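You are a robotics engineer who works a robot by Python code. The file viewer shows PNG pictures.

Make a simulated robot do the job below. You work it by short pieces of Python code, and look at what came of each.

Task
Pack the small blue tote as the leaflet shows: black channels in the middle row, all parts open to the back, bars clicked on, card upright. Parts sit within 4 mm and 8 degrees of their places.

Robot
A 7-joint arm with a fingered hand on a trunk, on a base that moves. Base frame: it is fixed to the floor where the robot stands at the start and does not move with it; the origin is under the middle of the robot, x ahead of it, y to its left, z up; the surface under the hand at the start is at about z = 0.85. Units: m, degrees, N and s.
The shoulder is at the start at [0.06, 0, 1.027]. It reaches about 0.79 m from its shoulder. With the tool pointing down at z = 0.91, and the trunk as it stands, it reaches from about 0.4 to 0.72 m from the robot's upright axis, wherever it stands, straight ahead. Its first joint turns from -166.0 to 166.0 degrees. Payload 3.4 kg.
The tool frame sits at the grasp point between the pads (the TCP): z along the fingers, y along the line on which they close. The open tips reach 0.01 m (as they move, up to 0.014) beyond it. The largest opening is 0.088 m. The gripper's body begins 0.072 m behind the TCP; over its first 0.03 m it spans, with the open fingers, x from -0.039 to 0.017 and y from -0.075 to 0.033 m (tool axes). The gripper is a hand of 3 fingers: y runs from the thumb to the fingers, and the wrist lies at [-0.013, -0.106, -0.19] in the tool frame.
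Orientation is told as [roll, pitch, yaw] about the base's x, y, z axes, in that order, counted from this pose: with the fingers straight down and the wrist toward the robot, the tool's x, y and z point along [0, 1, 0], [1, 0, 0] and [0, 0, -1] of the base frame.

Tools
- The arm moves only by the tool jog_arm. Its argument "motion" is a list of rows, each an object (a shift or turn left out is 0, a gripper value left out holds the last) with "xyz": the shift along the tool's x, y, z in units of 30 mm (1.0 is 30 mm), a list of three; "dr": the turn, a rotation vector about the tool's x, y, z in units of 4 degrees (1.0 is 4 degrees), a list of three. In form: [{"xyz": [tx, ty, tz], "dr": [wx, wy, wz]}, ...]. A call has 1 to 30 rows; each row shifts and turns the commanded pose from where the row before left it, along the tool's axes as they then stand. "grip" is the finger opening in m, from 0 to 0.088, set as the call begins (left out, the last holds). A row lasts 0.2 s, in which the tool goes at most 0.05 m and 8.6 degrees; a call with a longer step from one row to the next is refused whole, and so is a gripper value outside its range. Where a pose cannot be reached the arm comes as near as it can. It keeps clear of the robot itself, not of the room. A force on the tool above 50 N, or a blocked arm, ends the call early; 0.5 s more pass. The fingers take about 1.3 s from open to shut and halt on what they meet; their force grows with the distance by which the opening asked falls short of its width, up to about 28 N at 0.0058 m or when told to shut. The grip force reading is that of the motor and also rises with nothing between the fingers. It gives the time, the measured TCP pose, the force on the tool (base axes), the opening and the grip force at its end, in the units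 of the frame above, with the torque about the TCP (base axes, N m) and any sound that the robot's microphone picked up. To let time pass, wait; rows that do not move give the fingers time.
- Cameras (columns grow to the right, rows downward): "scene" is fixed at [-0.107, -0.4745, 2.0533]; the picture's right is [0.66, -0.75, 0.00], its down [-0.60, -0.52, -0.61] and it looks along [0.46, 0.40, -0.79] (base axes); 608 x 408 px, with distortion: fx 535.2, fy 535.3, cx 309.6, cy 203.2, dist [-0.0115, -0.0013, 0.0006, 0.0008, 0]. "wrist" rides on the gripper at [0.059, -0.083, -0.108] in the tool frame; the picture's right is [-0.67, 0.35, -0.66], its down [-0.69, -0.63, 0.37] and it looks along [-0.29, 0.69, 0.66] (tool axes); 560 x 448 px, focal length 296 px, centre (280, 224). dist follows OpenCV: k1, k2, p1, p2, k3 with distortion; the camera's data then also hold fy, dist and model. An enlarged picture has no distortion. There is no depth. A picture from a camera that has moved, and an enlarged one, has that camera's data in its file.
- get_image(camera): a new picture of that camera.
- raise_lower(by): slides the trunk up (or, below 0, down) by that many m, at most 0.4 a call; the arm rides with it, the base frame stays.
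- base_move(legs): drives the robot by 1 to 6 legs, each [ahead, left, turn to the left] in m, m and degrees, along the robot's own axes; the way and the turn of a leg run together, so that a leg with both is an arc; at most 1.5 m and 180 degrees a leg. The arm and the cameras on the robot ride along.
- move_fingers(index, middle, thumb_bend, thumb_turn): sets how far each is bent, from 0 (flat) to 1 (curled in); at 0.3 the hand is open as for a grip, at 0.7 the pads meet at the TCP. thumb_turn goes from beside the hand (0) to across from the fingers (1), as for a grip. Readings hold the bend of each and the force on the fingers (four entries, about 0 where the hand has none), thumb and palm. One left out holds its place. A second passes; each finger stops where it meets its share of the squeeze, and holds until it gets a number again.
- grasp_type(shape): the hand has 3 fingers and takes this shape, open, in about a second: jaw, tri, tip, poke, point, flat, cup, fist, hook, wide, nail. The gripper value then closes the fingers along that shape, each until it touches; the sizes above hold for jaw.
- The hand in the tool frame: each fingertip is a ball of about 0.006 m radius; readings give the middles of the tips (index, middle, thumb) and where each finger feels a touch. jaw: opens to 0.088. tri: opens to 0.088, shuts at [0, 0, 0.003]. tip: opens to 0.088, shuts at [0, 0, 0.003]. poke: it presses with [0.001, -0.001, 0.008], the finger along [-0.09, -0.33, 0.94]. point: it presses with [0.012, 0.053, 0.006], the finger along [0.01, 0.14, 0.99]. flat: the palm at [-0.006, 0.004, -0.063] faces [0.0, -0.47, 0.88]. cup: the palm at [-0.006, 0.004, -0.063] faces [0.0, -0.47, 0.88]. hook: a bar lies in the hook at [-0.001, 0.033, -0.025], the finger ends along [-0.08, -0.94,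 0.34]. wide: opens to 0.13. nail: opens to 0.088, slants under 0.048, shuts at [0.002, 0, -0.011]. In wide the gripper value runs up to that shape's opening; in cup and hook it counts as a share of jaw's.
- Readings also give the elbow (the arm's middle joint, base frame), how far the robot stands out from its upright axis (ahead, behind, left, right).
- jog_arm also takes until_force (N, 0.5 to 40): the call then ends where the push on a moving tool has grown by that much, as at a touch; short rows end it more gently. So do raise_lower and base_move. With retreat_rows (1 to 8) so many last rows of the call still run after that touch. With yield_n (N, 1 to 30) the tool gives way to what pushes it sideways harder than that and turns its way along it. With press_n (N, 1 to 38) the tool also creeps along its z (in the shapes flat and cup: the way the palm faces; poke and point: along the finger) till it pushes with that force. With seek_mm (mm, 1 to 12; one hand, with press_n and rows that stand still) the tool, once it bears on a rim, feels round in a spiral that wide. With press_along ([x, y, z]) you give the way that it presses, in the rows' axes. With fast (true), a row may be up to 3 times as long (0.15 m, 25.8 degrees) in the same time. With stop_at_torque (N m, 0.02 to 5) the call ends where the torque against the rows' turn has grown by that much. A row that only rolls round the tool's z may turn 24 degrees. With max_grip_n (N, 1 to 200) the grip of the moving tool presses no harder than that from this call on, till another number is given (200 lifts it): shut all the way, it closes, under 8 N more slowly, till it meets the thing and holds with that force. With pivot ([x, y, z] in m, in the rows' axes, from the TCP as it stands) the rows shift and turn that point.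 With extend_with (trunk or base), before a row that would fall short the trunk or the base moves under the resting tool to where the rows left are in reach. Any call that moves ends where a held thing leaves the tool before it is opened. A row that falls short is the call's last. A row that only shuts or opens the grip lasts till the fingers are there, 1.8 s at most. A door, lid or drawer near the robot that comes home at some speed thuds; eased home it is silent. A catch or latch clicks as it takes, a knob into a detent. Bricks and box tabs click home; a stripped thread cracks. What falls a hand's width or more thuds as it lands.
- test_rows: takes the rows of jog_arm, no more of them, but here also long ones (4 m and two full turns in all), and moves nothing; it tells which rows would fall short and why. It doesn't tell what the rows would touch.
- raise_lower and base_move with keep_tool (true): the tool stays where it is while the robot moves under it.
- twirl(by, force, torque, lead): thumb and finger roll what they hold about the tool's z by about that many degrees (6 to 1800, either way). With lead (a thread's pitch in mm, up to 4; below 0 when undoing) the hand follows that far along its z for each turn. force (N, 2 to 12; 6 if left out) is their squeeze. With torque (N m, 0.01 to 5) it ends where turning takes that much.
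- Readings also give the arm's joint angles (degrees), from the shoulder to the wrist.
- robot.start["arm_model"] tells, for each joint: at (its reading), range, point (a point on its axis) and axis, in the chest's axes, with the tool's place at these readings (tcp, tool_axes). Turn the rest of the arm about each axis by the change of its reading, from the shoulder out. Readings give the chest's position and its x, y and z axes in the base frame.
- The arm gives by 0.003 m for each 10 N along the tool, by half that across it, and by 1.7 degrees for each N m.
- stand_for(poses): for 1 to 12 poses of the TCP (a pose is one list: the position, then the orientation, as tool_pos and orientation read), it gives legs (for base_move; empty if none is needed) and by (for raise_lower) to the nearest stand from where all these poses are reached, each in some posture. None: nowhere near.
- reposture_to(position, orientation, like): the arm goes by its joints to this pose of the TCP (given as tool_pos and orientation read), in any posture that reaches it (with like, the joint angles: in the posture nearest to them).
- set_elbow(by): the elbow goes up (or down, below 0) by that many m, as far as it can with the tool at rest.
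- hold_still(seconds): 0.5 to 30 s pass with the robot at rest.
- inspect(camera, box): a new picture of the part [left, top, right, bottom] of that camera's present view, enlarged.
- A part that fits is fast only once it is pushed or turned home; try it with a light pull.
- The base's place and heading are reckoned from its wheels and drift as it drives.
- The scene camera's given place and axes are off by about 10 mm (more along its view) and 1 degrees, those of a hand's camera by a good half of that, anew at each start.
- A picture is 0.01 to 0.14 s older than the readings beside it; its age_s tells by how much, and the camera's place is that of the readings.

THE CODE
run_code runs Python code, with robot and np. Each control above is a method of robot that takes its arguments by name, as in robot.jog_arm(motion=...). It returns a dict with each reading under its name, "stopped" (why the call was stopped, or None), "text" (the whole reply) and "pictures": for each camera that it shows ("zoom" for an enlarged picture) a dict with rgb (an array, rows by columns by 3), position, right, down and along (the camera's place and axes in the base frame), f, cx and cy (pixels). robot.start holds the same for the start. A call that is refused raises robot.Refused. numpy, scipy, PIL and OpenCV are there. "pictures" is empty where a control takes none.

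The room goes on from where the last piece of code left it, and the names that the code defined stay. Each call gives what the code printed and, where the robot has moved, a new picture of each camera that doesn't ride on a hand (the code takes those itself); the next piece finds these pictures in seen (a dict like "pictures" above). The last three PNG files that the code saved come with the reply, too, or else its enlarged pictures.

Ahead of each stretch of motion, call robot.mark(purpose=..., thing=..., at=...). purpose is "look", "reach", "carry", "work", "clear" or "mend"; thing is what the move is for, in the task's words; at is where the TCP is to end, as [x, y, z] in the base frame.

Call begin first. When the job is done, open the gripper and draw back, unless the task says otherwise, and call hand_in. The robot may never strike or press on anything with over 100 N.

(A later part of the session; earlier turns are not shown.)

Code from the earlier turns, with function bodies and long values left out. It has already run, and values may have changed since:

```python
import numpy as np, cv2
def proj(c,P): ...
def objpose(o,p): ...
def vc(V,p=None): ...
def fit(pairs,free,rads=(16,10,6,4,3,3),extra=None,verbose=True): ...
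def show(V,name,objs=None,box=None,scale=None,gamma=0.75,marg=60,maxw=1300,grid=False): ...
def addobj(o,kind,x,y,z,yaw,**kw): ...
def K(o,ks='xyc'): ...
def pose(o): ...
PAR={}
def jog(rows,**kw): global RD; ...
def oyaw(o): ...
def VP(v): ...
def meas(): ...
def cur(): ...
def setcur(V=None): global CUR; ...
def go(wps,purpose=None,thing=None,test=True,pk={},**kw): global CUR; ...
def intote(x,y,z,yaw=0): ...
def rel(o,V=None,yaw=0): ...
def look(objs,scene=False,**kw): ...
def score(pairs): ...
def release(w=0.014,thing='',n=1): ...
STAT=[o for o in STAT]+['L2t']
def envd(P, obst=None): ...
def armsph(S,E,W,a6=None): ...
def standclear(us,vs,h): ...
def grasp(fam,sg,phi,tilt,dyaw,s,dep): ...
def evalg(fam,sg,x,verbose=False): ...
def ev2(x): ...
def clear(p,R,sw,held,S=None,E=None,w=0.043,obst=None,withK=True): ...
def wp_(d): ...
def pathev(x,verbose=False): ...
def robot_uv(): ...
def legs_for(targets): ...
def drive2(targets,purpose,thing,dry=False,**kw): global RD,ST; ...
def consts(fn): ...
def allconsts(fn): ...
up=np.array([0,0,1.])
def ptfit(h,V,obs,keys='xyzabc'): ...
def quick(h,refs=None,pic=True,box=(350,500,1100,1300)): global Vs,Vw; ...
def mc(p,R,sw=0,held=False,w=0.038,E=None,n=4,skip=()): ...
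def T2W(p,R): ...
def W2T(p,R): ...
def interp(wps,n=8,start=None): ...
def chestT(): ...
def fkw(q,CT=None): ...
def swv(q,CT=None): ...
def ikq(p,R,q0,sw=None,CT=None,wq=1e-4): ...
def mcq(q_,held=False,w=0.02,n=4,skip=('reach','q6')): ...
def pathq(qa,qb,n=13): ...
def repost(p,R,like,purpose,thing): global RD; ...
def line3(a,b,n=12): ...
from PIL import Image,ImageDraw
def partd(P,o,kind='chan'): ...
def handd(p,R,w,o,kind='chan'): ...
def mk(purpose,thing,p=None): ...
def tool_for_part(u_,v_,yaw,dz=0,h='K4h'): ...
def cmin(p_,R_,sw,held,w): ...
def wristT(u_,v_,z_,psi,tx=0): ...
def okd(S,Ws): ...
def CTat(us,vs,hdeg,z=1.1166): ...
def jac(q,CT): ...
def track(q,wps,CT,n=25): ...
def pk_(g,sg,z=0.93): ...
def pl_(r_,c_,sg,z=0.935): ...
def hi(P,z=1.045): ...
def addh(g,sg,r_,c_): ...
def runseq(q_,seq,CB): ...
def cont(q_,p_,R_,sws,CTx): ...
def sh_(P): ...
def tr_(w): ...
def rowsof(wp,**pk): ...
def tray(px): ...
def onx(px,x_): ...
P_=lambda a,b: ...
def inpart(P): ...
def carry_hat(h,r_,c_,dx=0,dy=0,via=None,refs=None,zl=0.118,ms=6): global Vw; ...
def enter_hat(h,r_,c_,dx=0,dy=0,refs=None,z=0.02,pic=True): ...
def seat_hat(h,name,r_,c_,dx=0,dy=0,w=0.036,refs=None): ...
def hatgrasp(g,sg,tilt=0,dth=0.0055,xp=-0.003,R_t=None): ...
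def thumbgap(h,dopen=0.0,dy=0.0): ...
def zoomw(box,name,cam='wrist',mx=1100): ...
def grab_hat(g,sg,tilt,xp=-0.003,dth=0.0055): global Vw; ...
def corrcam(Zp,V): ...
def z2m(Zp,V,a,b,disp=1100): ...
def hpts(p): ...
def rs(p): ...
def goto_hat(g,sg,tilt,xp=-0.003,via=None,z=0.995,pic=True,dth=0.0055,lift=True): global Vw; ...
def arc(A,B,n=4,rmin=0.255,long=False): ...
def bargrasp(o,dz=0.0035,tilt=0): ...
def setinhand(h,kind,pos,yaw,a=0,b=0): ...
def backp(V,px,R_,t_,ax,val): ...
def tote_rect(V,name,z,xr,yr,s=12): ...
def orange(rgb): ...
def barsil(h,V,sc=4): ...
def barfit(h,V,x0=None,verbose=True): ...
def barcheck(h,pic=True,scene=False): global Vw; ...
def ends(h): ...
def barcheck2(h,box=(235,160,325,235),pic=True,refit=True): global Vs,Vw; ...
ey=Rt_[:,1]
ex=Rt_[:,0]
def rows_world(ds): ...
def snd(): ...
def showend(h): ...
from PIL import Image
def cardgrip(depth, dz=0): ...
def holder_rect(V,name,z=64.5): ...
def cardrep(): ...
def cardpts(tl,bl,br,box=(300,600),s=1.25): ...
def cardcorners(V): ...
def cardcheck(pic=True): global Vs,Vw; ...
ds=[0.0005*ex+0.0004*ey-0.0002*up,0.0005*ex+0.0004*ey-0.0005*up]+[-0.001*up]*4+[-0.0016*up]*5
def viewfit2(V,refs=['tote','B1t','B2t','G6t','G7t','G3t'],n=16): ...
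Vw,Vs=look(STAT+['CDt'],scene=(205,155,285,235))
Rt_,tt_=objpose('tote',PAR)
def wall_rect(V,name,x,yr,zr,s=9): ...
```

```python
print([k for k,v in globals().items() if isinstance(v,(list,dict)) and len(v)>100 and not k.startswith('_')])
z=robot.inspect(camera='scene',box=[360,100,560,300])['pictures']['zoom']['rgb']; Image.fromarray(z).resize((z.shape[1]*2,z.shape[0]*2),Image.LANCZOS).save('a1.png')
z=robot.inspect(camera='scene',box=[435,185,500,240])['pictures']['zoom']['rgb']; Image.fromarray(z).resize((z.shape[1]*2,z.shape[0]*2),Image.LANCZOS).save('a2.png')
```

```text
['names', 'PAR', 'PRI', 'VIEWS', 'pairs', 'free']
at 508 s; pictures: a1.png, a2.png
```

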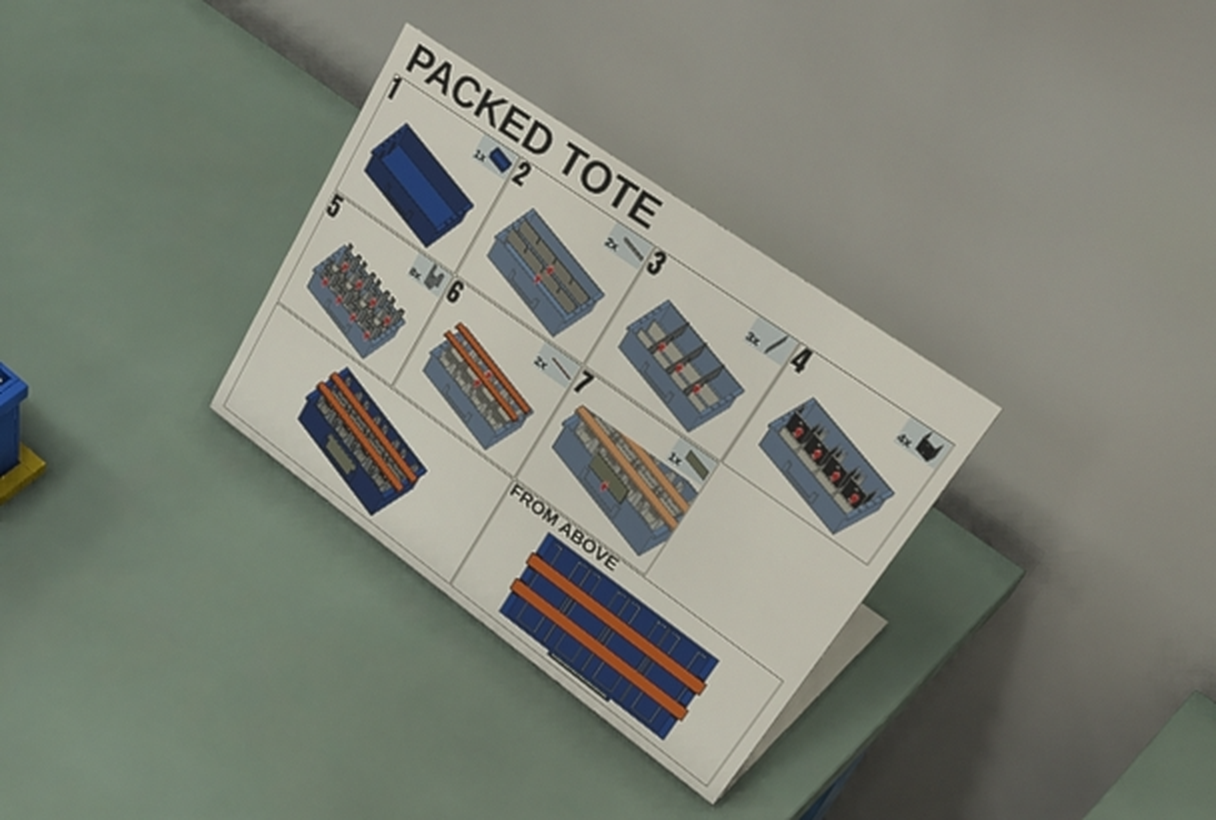

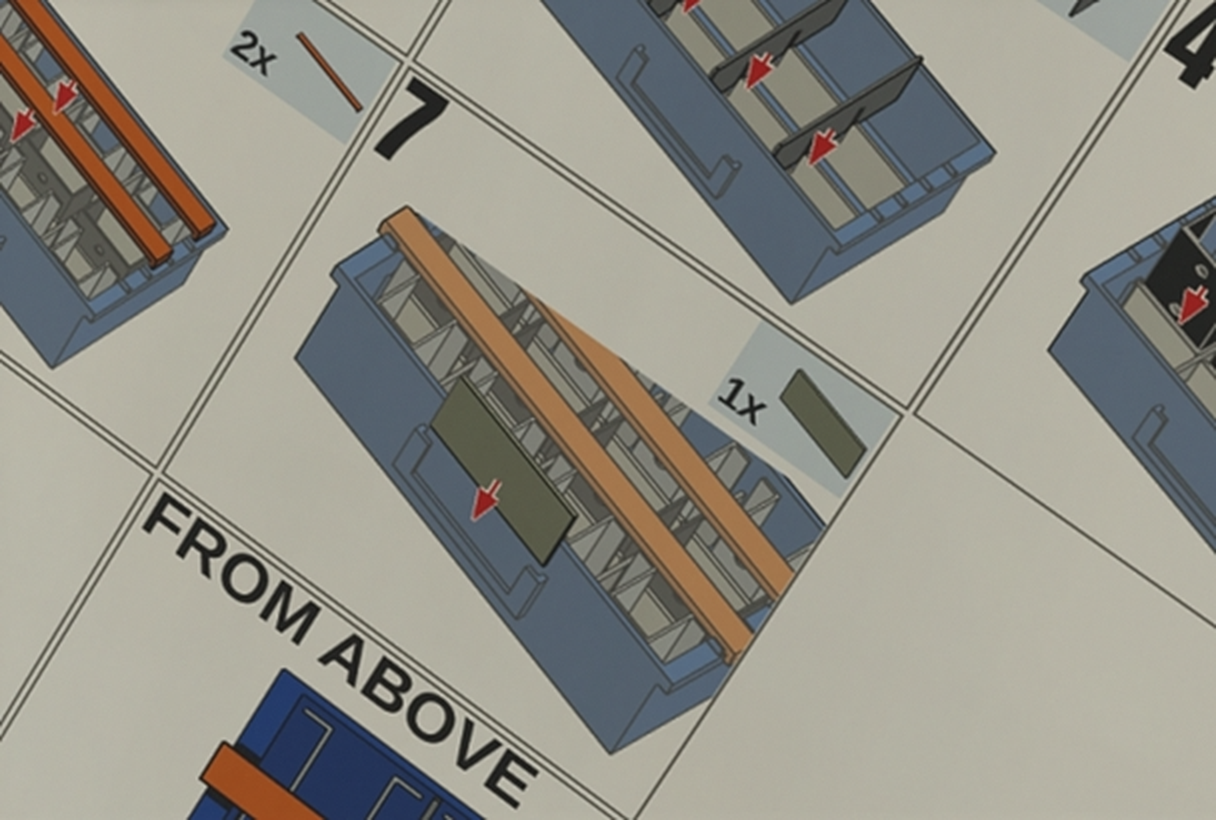

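```python
src=np.float32([(306,357),(270,381),(577,587),(618,574),(338,139)])
dst=np.float32([(30.7,45),(30.7,34),(-29.5,34.2),(-29.5,45.2),(50.6,85.5)])
Hh,_=cv2.findHomography(src,dst)
print(cv2.perspectiveTransform(np.float32([[(129,319),(628,655)]]),Hh), cv2.perspectiveTransform(src[None],Hh)-dst)
z=robot.inspect(camera='scene',box=[402,186,436,222])['pictures']['zoom']['rgb']; Image.fromarray(z).resize((z.shape[1]*2,z.shape[0]*2),Image.LANCZOS).save('a1.png')
```

```text
[[[ 49.0035  26.6372]
  [-51.1263  24.176 ]]] [[[ 0.1711 -0.1065]
  [-0.1133  0.0627]
  [-0.0518  0.0623]
  [ 0.0381 -0.0518]
  [-0.044   0.0333]]]
at 508 s; pictures: a1.png
```

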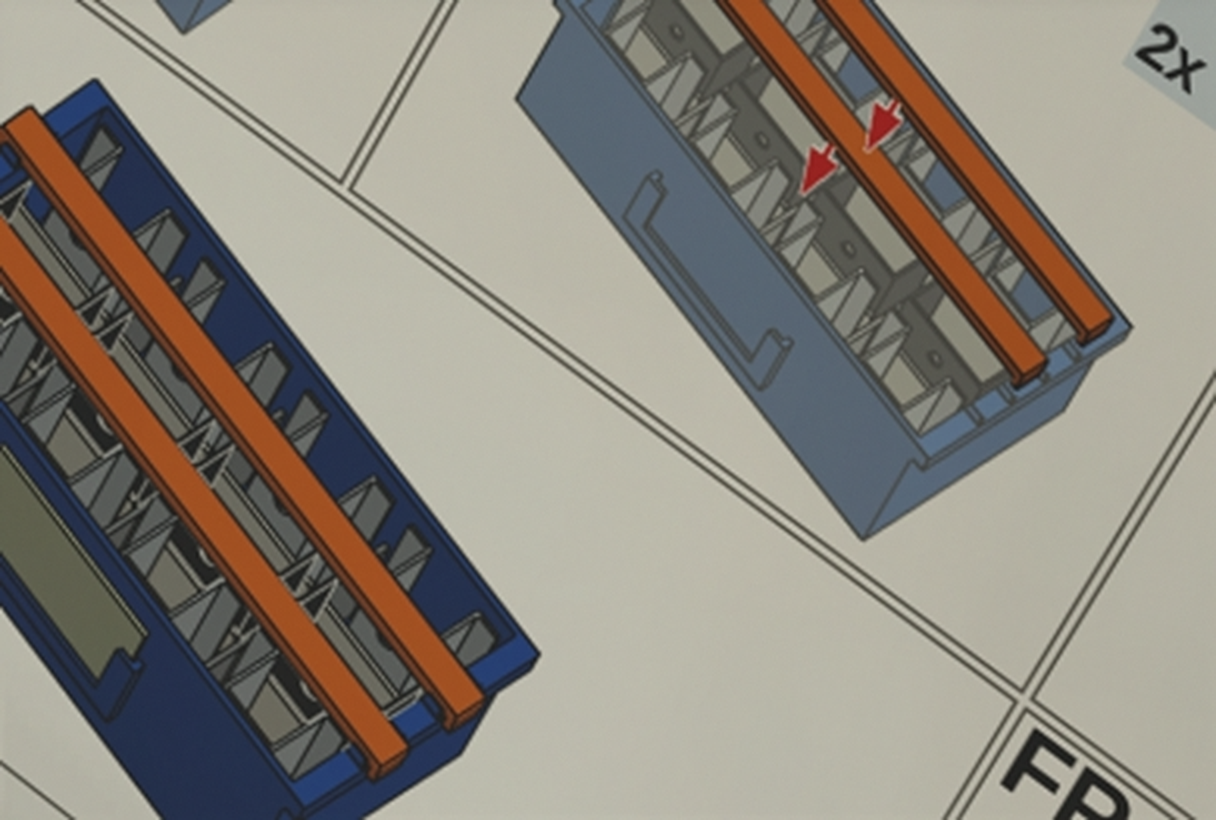

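```python
Rt_,tt_=intote(-0.0778,0.0008,0.0275); PAR['CDt.x'],PAR['CDt.y'],PAR['CDt.z'],PAR['CDt.a']=tt_[0],tt_[1],0.0275,0
if 'CDt' not in STAT: STAT.append('CDt')
p0,R_0=cur()
w=[(p0+0.04*up,R_0),(p0+0.15*up-0.025*ex-0.02*ey,R_0)]
print(tr_(w))
r=go(w,'clear','card',grip=0.07)
Vw,Vs=look(STAT,scene=(195,125,335,255))
show(Vw,'a1.png',objs=['CDt'],box=(0,300,1400,1344),maxw=1200); show(Vs,'a2.png',objs=['CDt'],maxw=1200)
```

```text
every row is in reach
stopped None t 510.2 world [ 402.7  222.4 1109.2] ori [  1.94 -10.67 -10.41] F [-0.6, -1.6, 0.2] T [-0.04, 0.0, 0.01] w 0.0695 0.0 ff [0.0, 0.0, 0.0, 0.0, 0.0, 0.0] q [10.6, -19.7, -45.5, 128.8, 37.6, 42.5, -77.2] chest 1.1175 {}
  rows 8 miss [-2.08 -0.81  0.27] [ 0.06  0.03 -0.07]
at 510 s; pictures: scene, a1.png, a2.png
```

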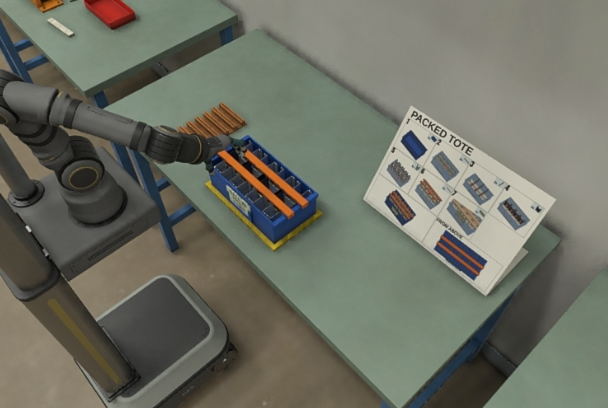

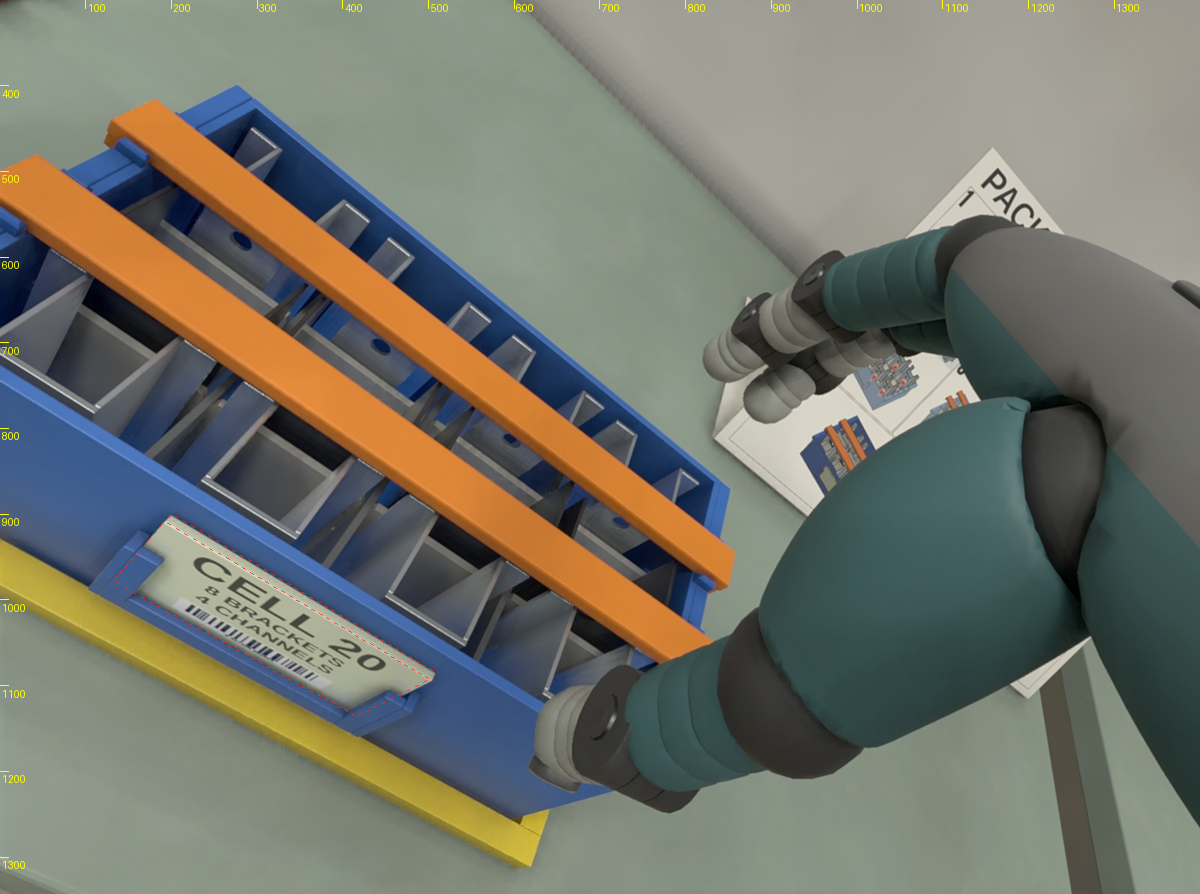

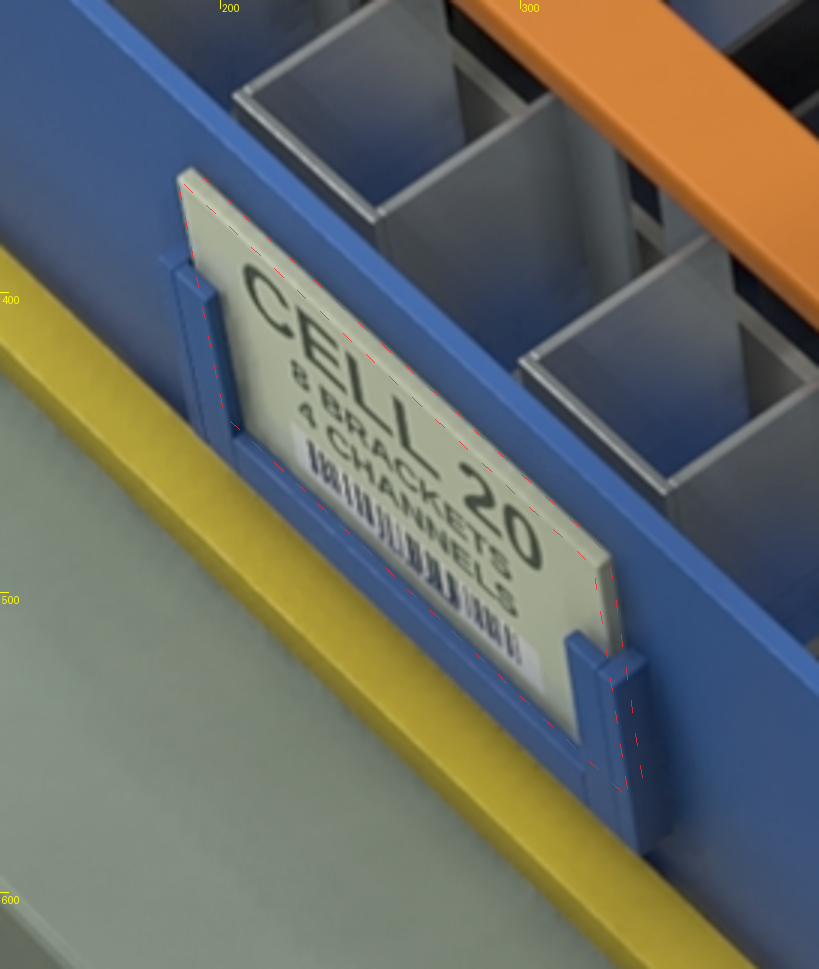

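```python
viewfit2(Vw,refs=['tote','B1t','B2t'],n=10)
fit([(Vs,'tote')],K('tote'),rads=(5,3,3),verbose=False); print('tote vs start',(pose('tote')-pose('tote0')).round(2))
for o in ['K1t','K2t','K3t','K4t']+[f'G{i}t' for i in range(1,9)]+['B1t','B2t']:
    a=rel(o); ks=K(o,'xyc'); bak={k:PAR[k] for k in ks}
    fit([(Vw,o),(Vs,o)],ks,rads=(4,3,3),verbose=False); b=rel(o)
    print(o,a[0].round(1),a[1].round(1),'->',b[0].round(1),b[1].round(1),np.round(score([(Vw,o)])),np.round(score([(Vs,o)])))
    PAR.update(bak)
show(Vw,'a1.png',objs=STAT,box=(0,350,900,1344),maxw=1100); show(Vs,'a2.png',objs=['B1t','B2t']+[f'G{i}t' for i in range(1,9)]+['K1t','K2t','K3t','K4t'],maxw=1300)
```

```text
[(325, 581), (324, 581), (324, 581), (324, 581)]
tote vs start [ 0.97  0.74 -0.01  0.02  0.    0.08]
K1t [ 1.  35.8  5.3] [-0.   0.   2.9] -> [ 1.3 36.   5.3] [-0.  0.  3.] [19. 24.] [15. 20.]
K2t [  0.9 101.5   5.3] [ 0.  -0.  -2.2] -> [  0.9 101.6   5.3] [ 0.  -0.  -2.3] [22. 30.] [12. 18.]
K3t [  -0.6 -102.     5.3] [-0.   0.   2.5] -> [  -1.1 -102.     5.3] [ 0.  -0.   1.9] [12. 23.] [15. 21.]
K4t [  1.8 -36.8   5.3] [-0.   0.   1.2] -> [  1.6 -36.6   5.3] [-0.  0.  1.] [16. 26.] [14. 20.]
G1t [ 50.  -34.6   5.3] [-0.   0.   0.4] -> [ 49.7 -34.6   5.3] [-0.   0.   0.4] [25. 37.] [25. 39.]
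G2t [47.3 35.5  5.3] [ 0.  -0.  -0.7] -> [47.9 35.7  5.3] [ 0.  -0.  -0.8] [28. 43.] [22. 35.]
G3t [-48.5 -34.6   5.3] [-0.   0.   0.2] -> [-48.8 -34.3   5.3] [ 0.  -0.  -0.4] [57. 80.] [33. 47.]
G4t [ 48.6 103.5   5.3] [ 0.  -0.   0.4] -> [ 48.5 103.4   5.3] [ 0.  -0.   0.3] [30. 51.] [23. 33.]
G5t [  49.8 -102.2    5.3] [ 0. -0.  2.] -> [  49.5 -102.3    5.3] [ 0.  -0.   1.9] [14. 31.] [24. 32.]
G6t [-48.4  34.2   5.3] [-0.   0.   0.4] -> [-48.6  34.4   5.3] [-0.   0.   0.5] [71. 91.] [33. 45.]
G7t [-48.4 102.9   5.3] [ 0. -0. -0.] -> [-48.6 102.9   5.3] [ 0.  -0.   0.1] [74. 96.] [19. 28.]
G8t [ -47.8 -103.6    5.3] [-0.   0.   0.8] -> [ -48.  -103.6    5.3] [-0.   0.   0.8] [16. 31.] [31. 38.]
B1t [-24.5   0.1  99.5] [-0. -0.  0.] -> [-24.4   0.7  99.5] [-0.  -0.   0.1] [136. 159.] [ 49. 111.]
B2t [24.3  0.  99.5] [-0. -0.  0.] -> [24.8  0.6 99.5] [-0.  -0.   0.1] [153. 187.] [ 65. 103.]
at 510 s; pictures: a1.png, a2.png
```

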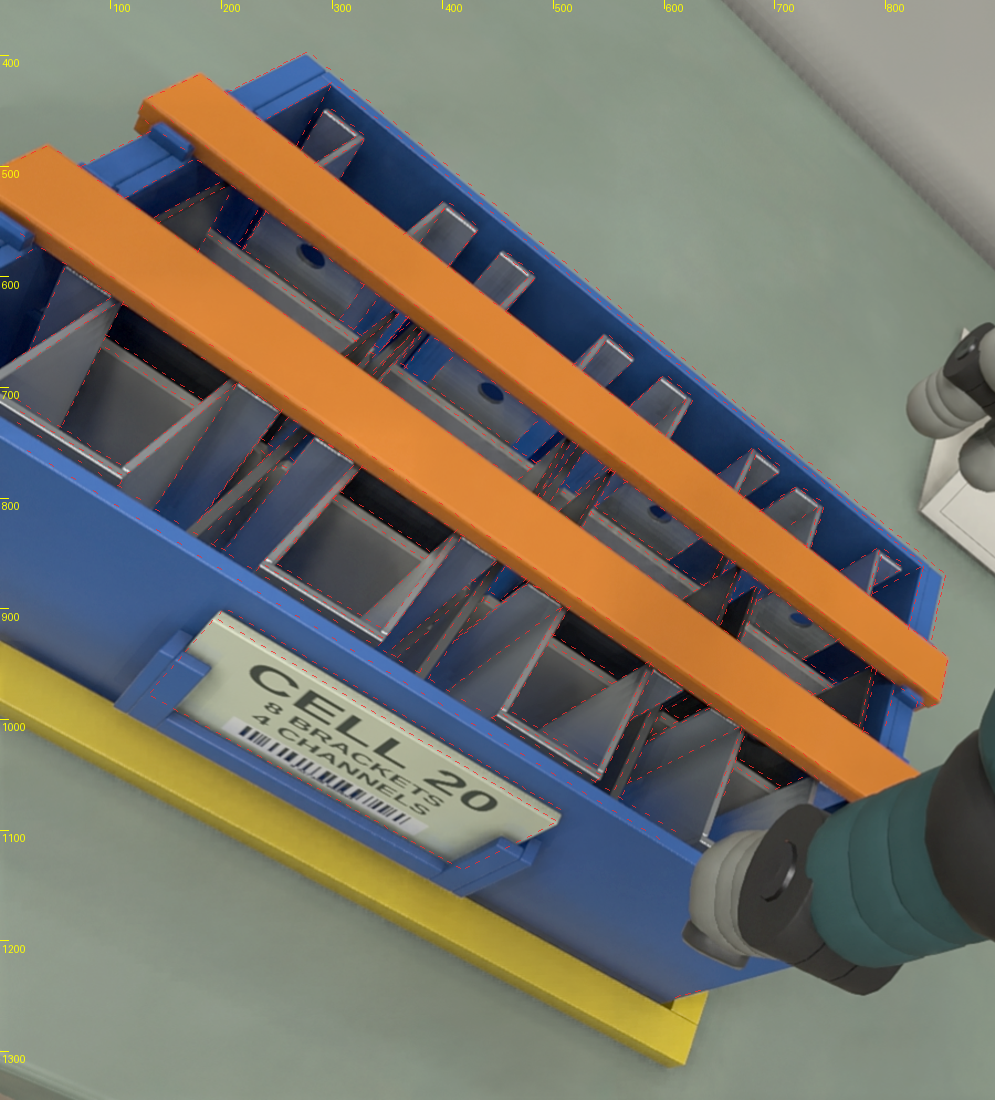

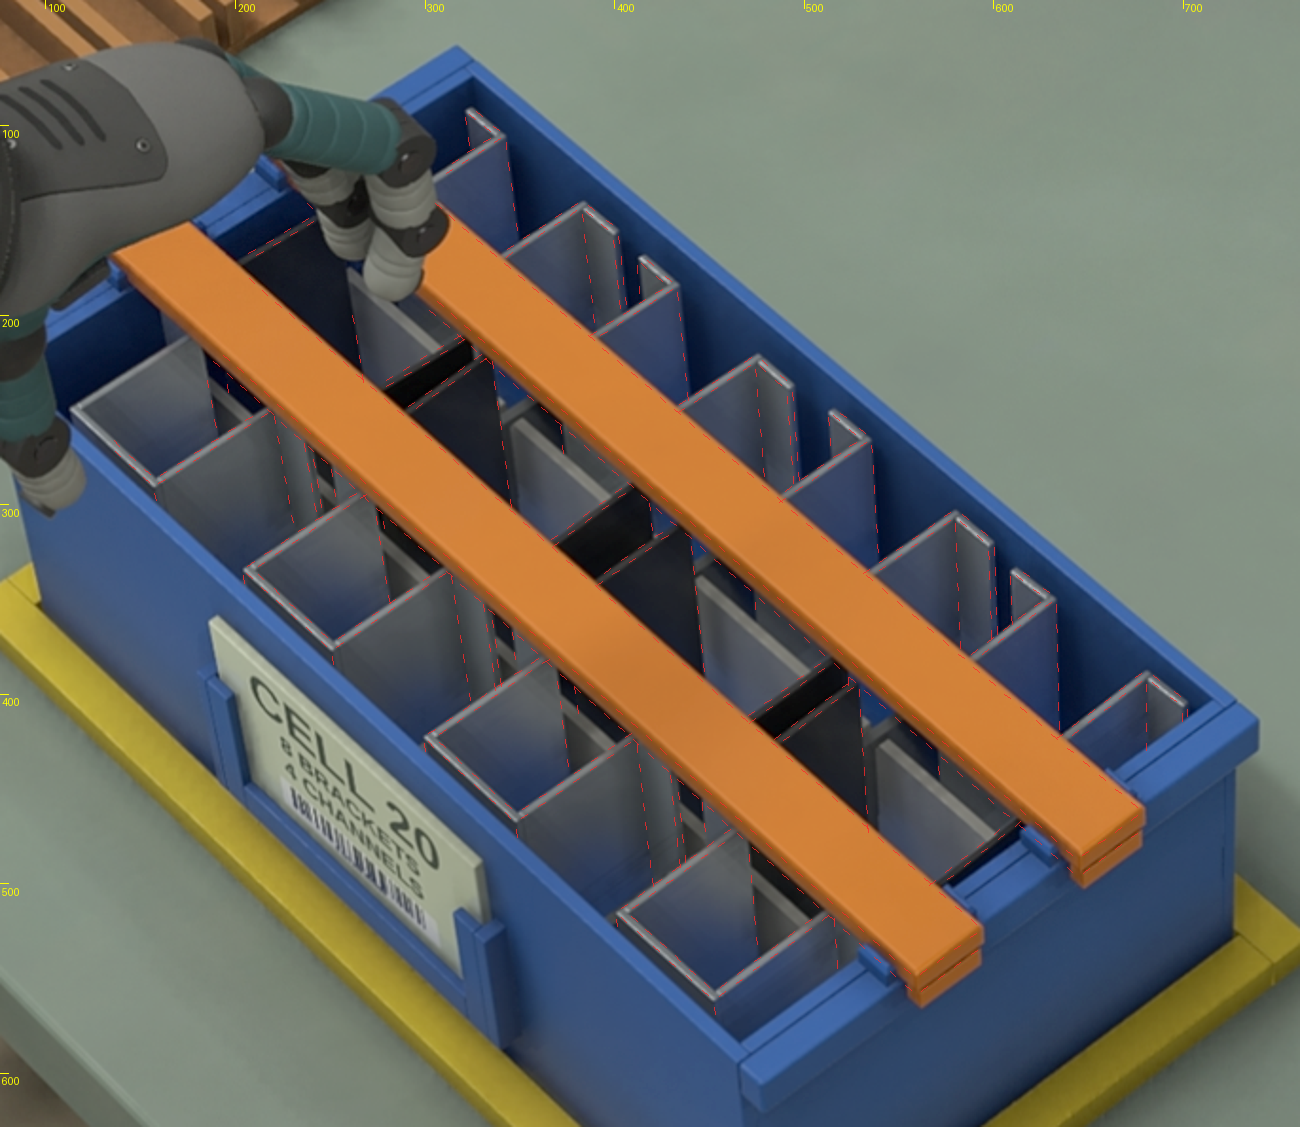

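Request:
hand_in()

```text
Handed in.
```

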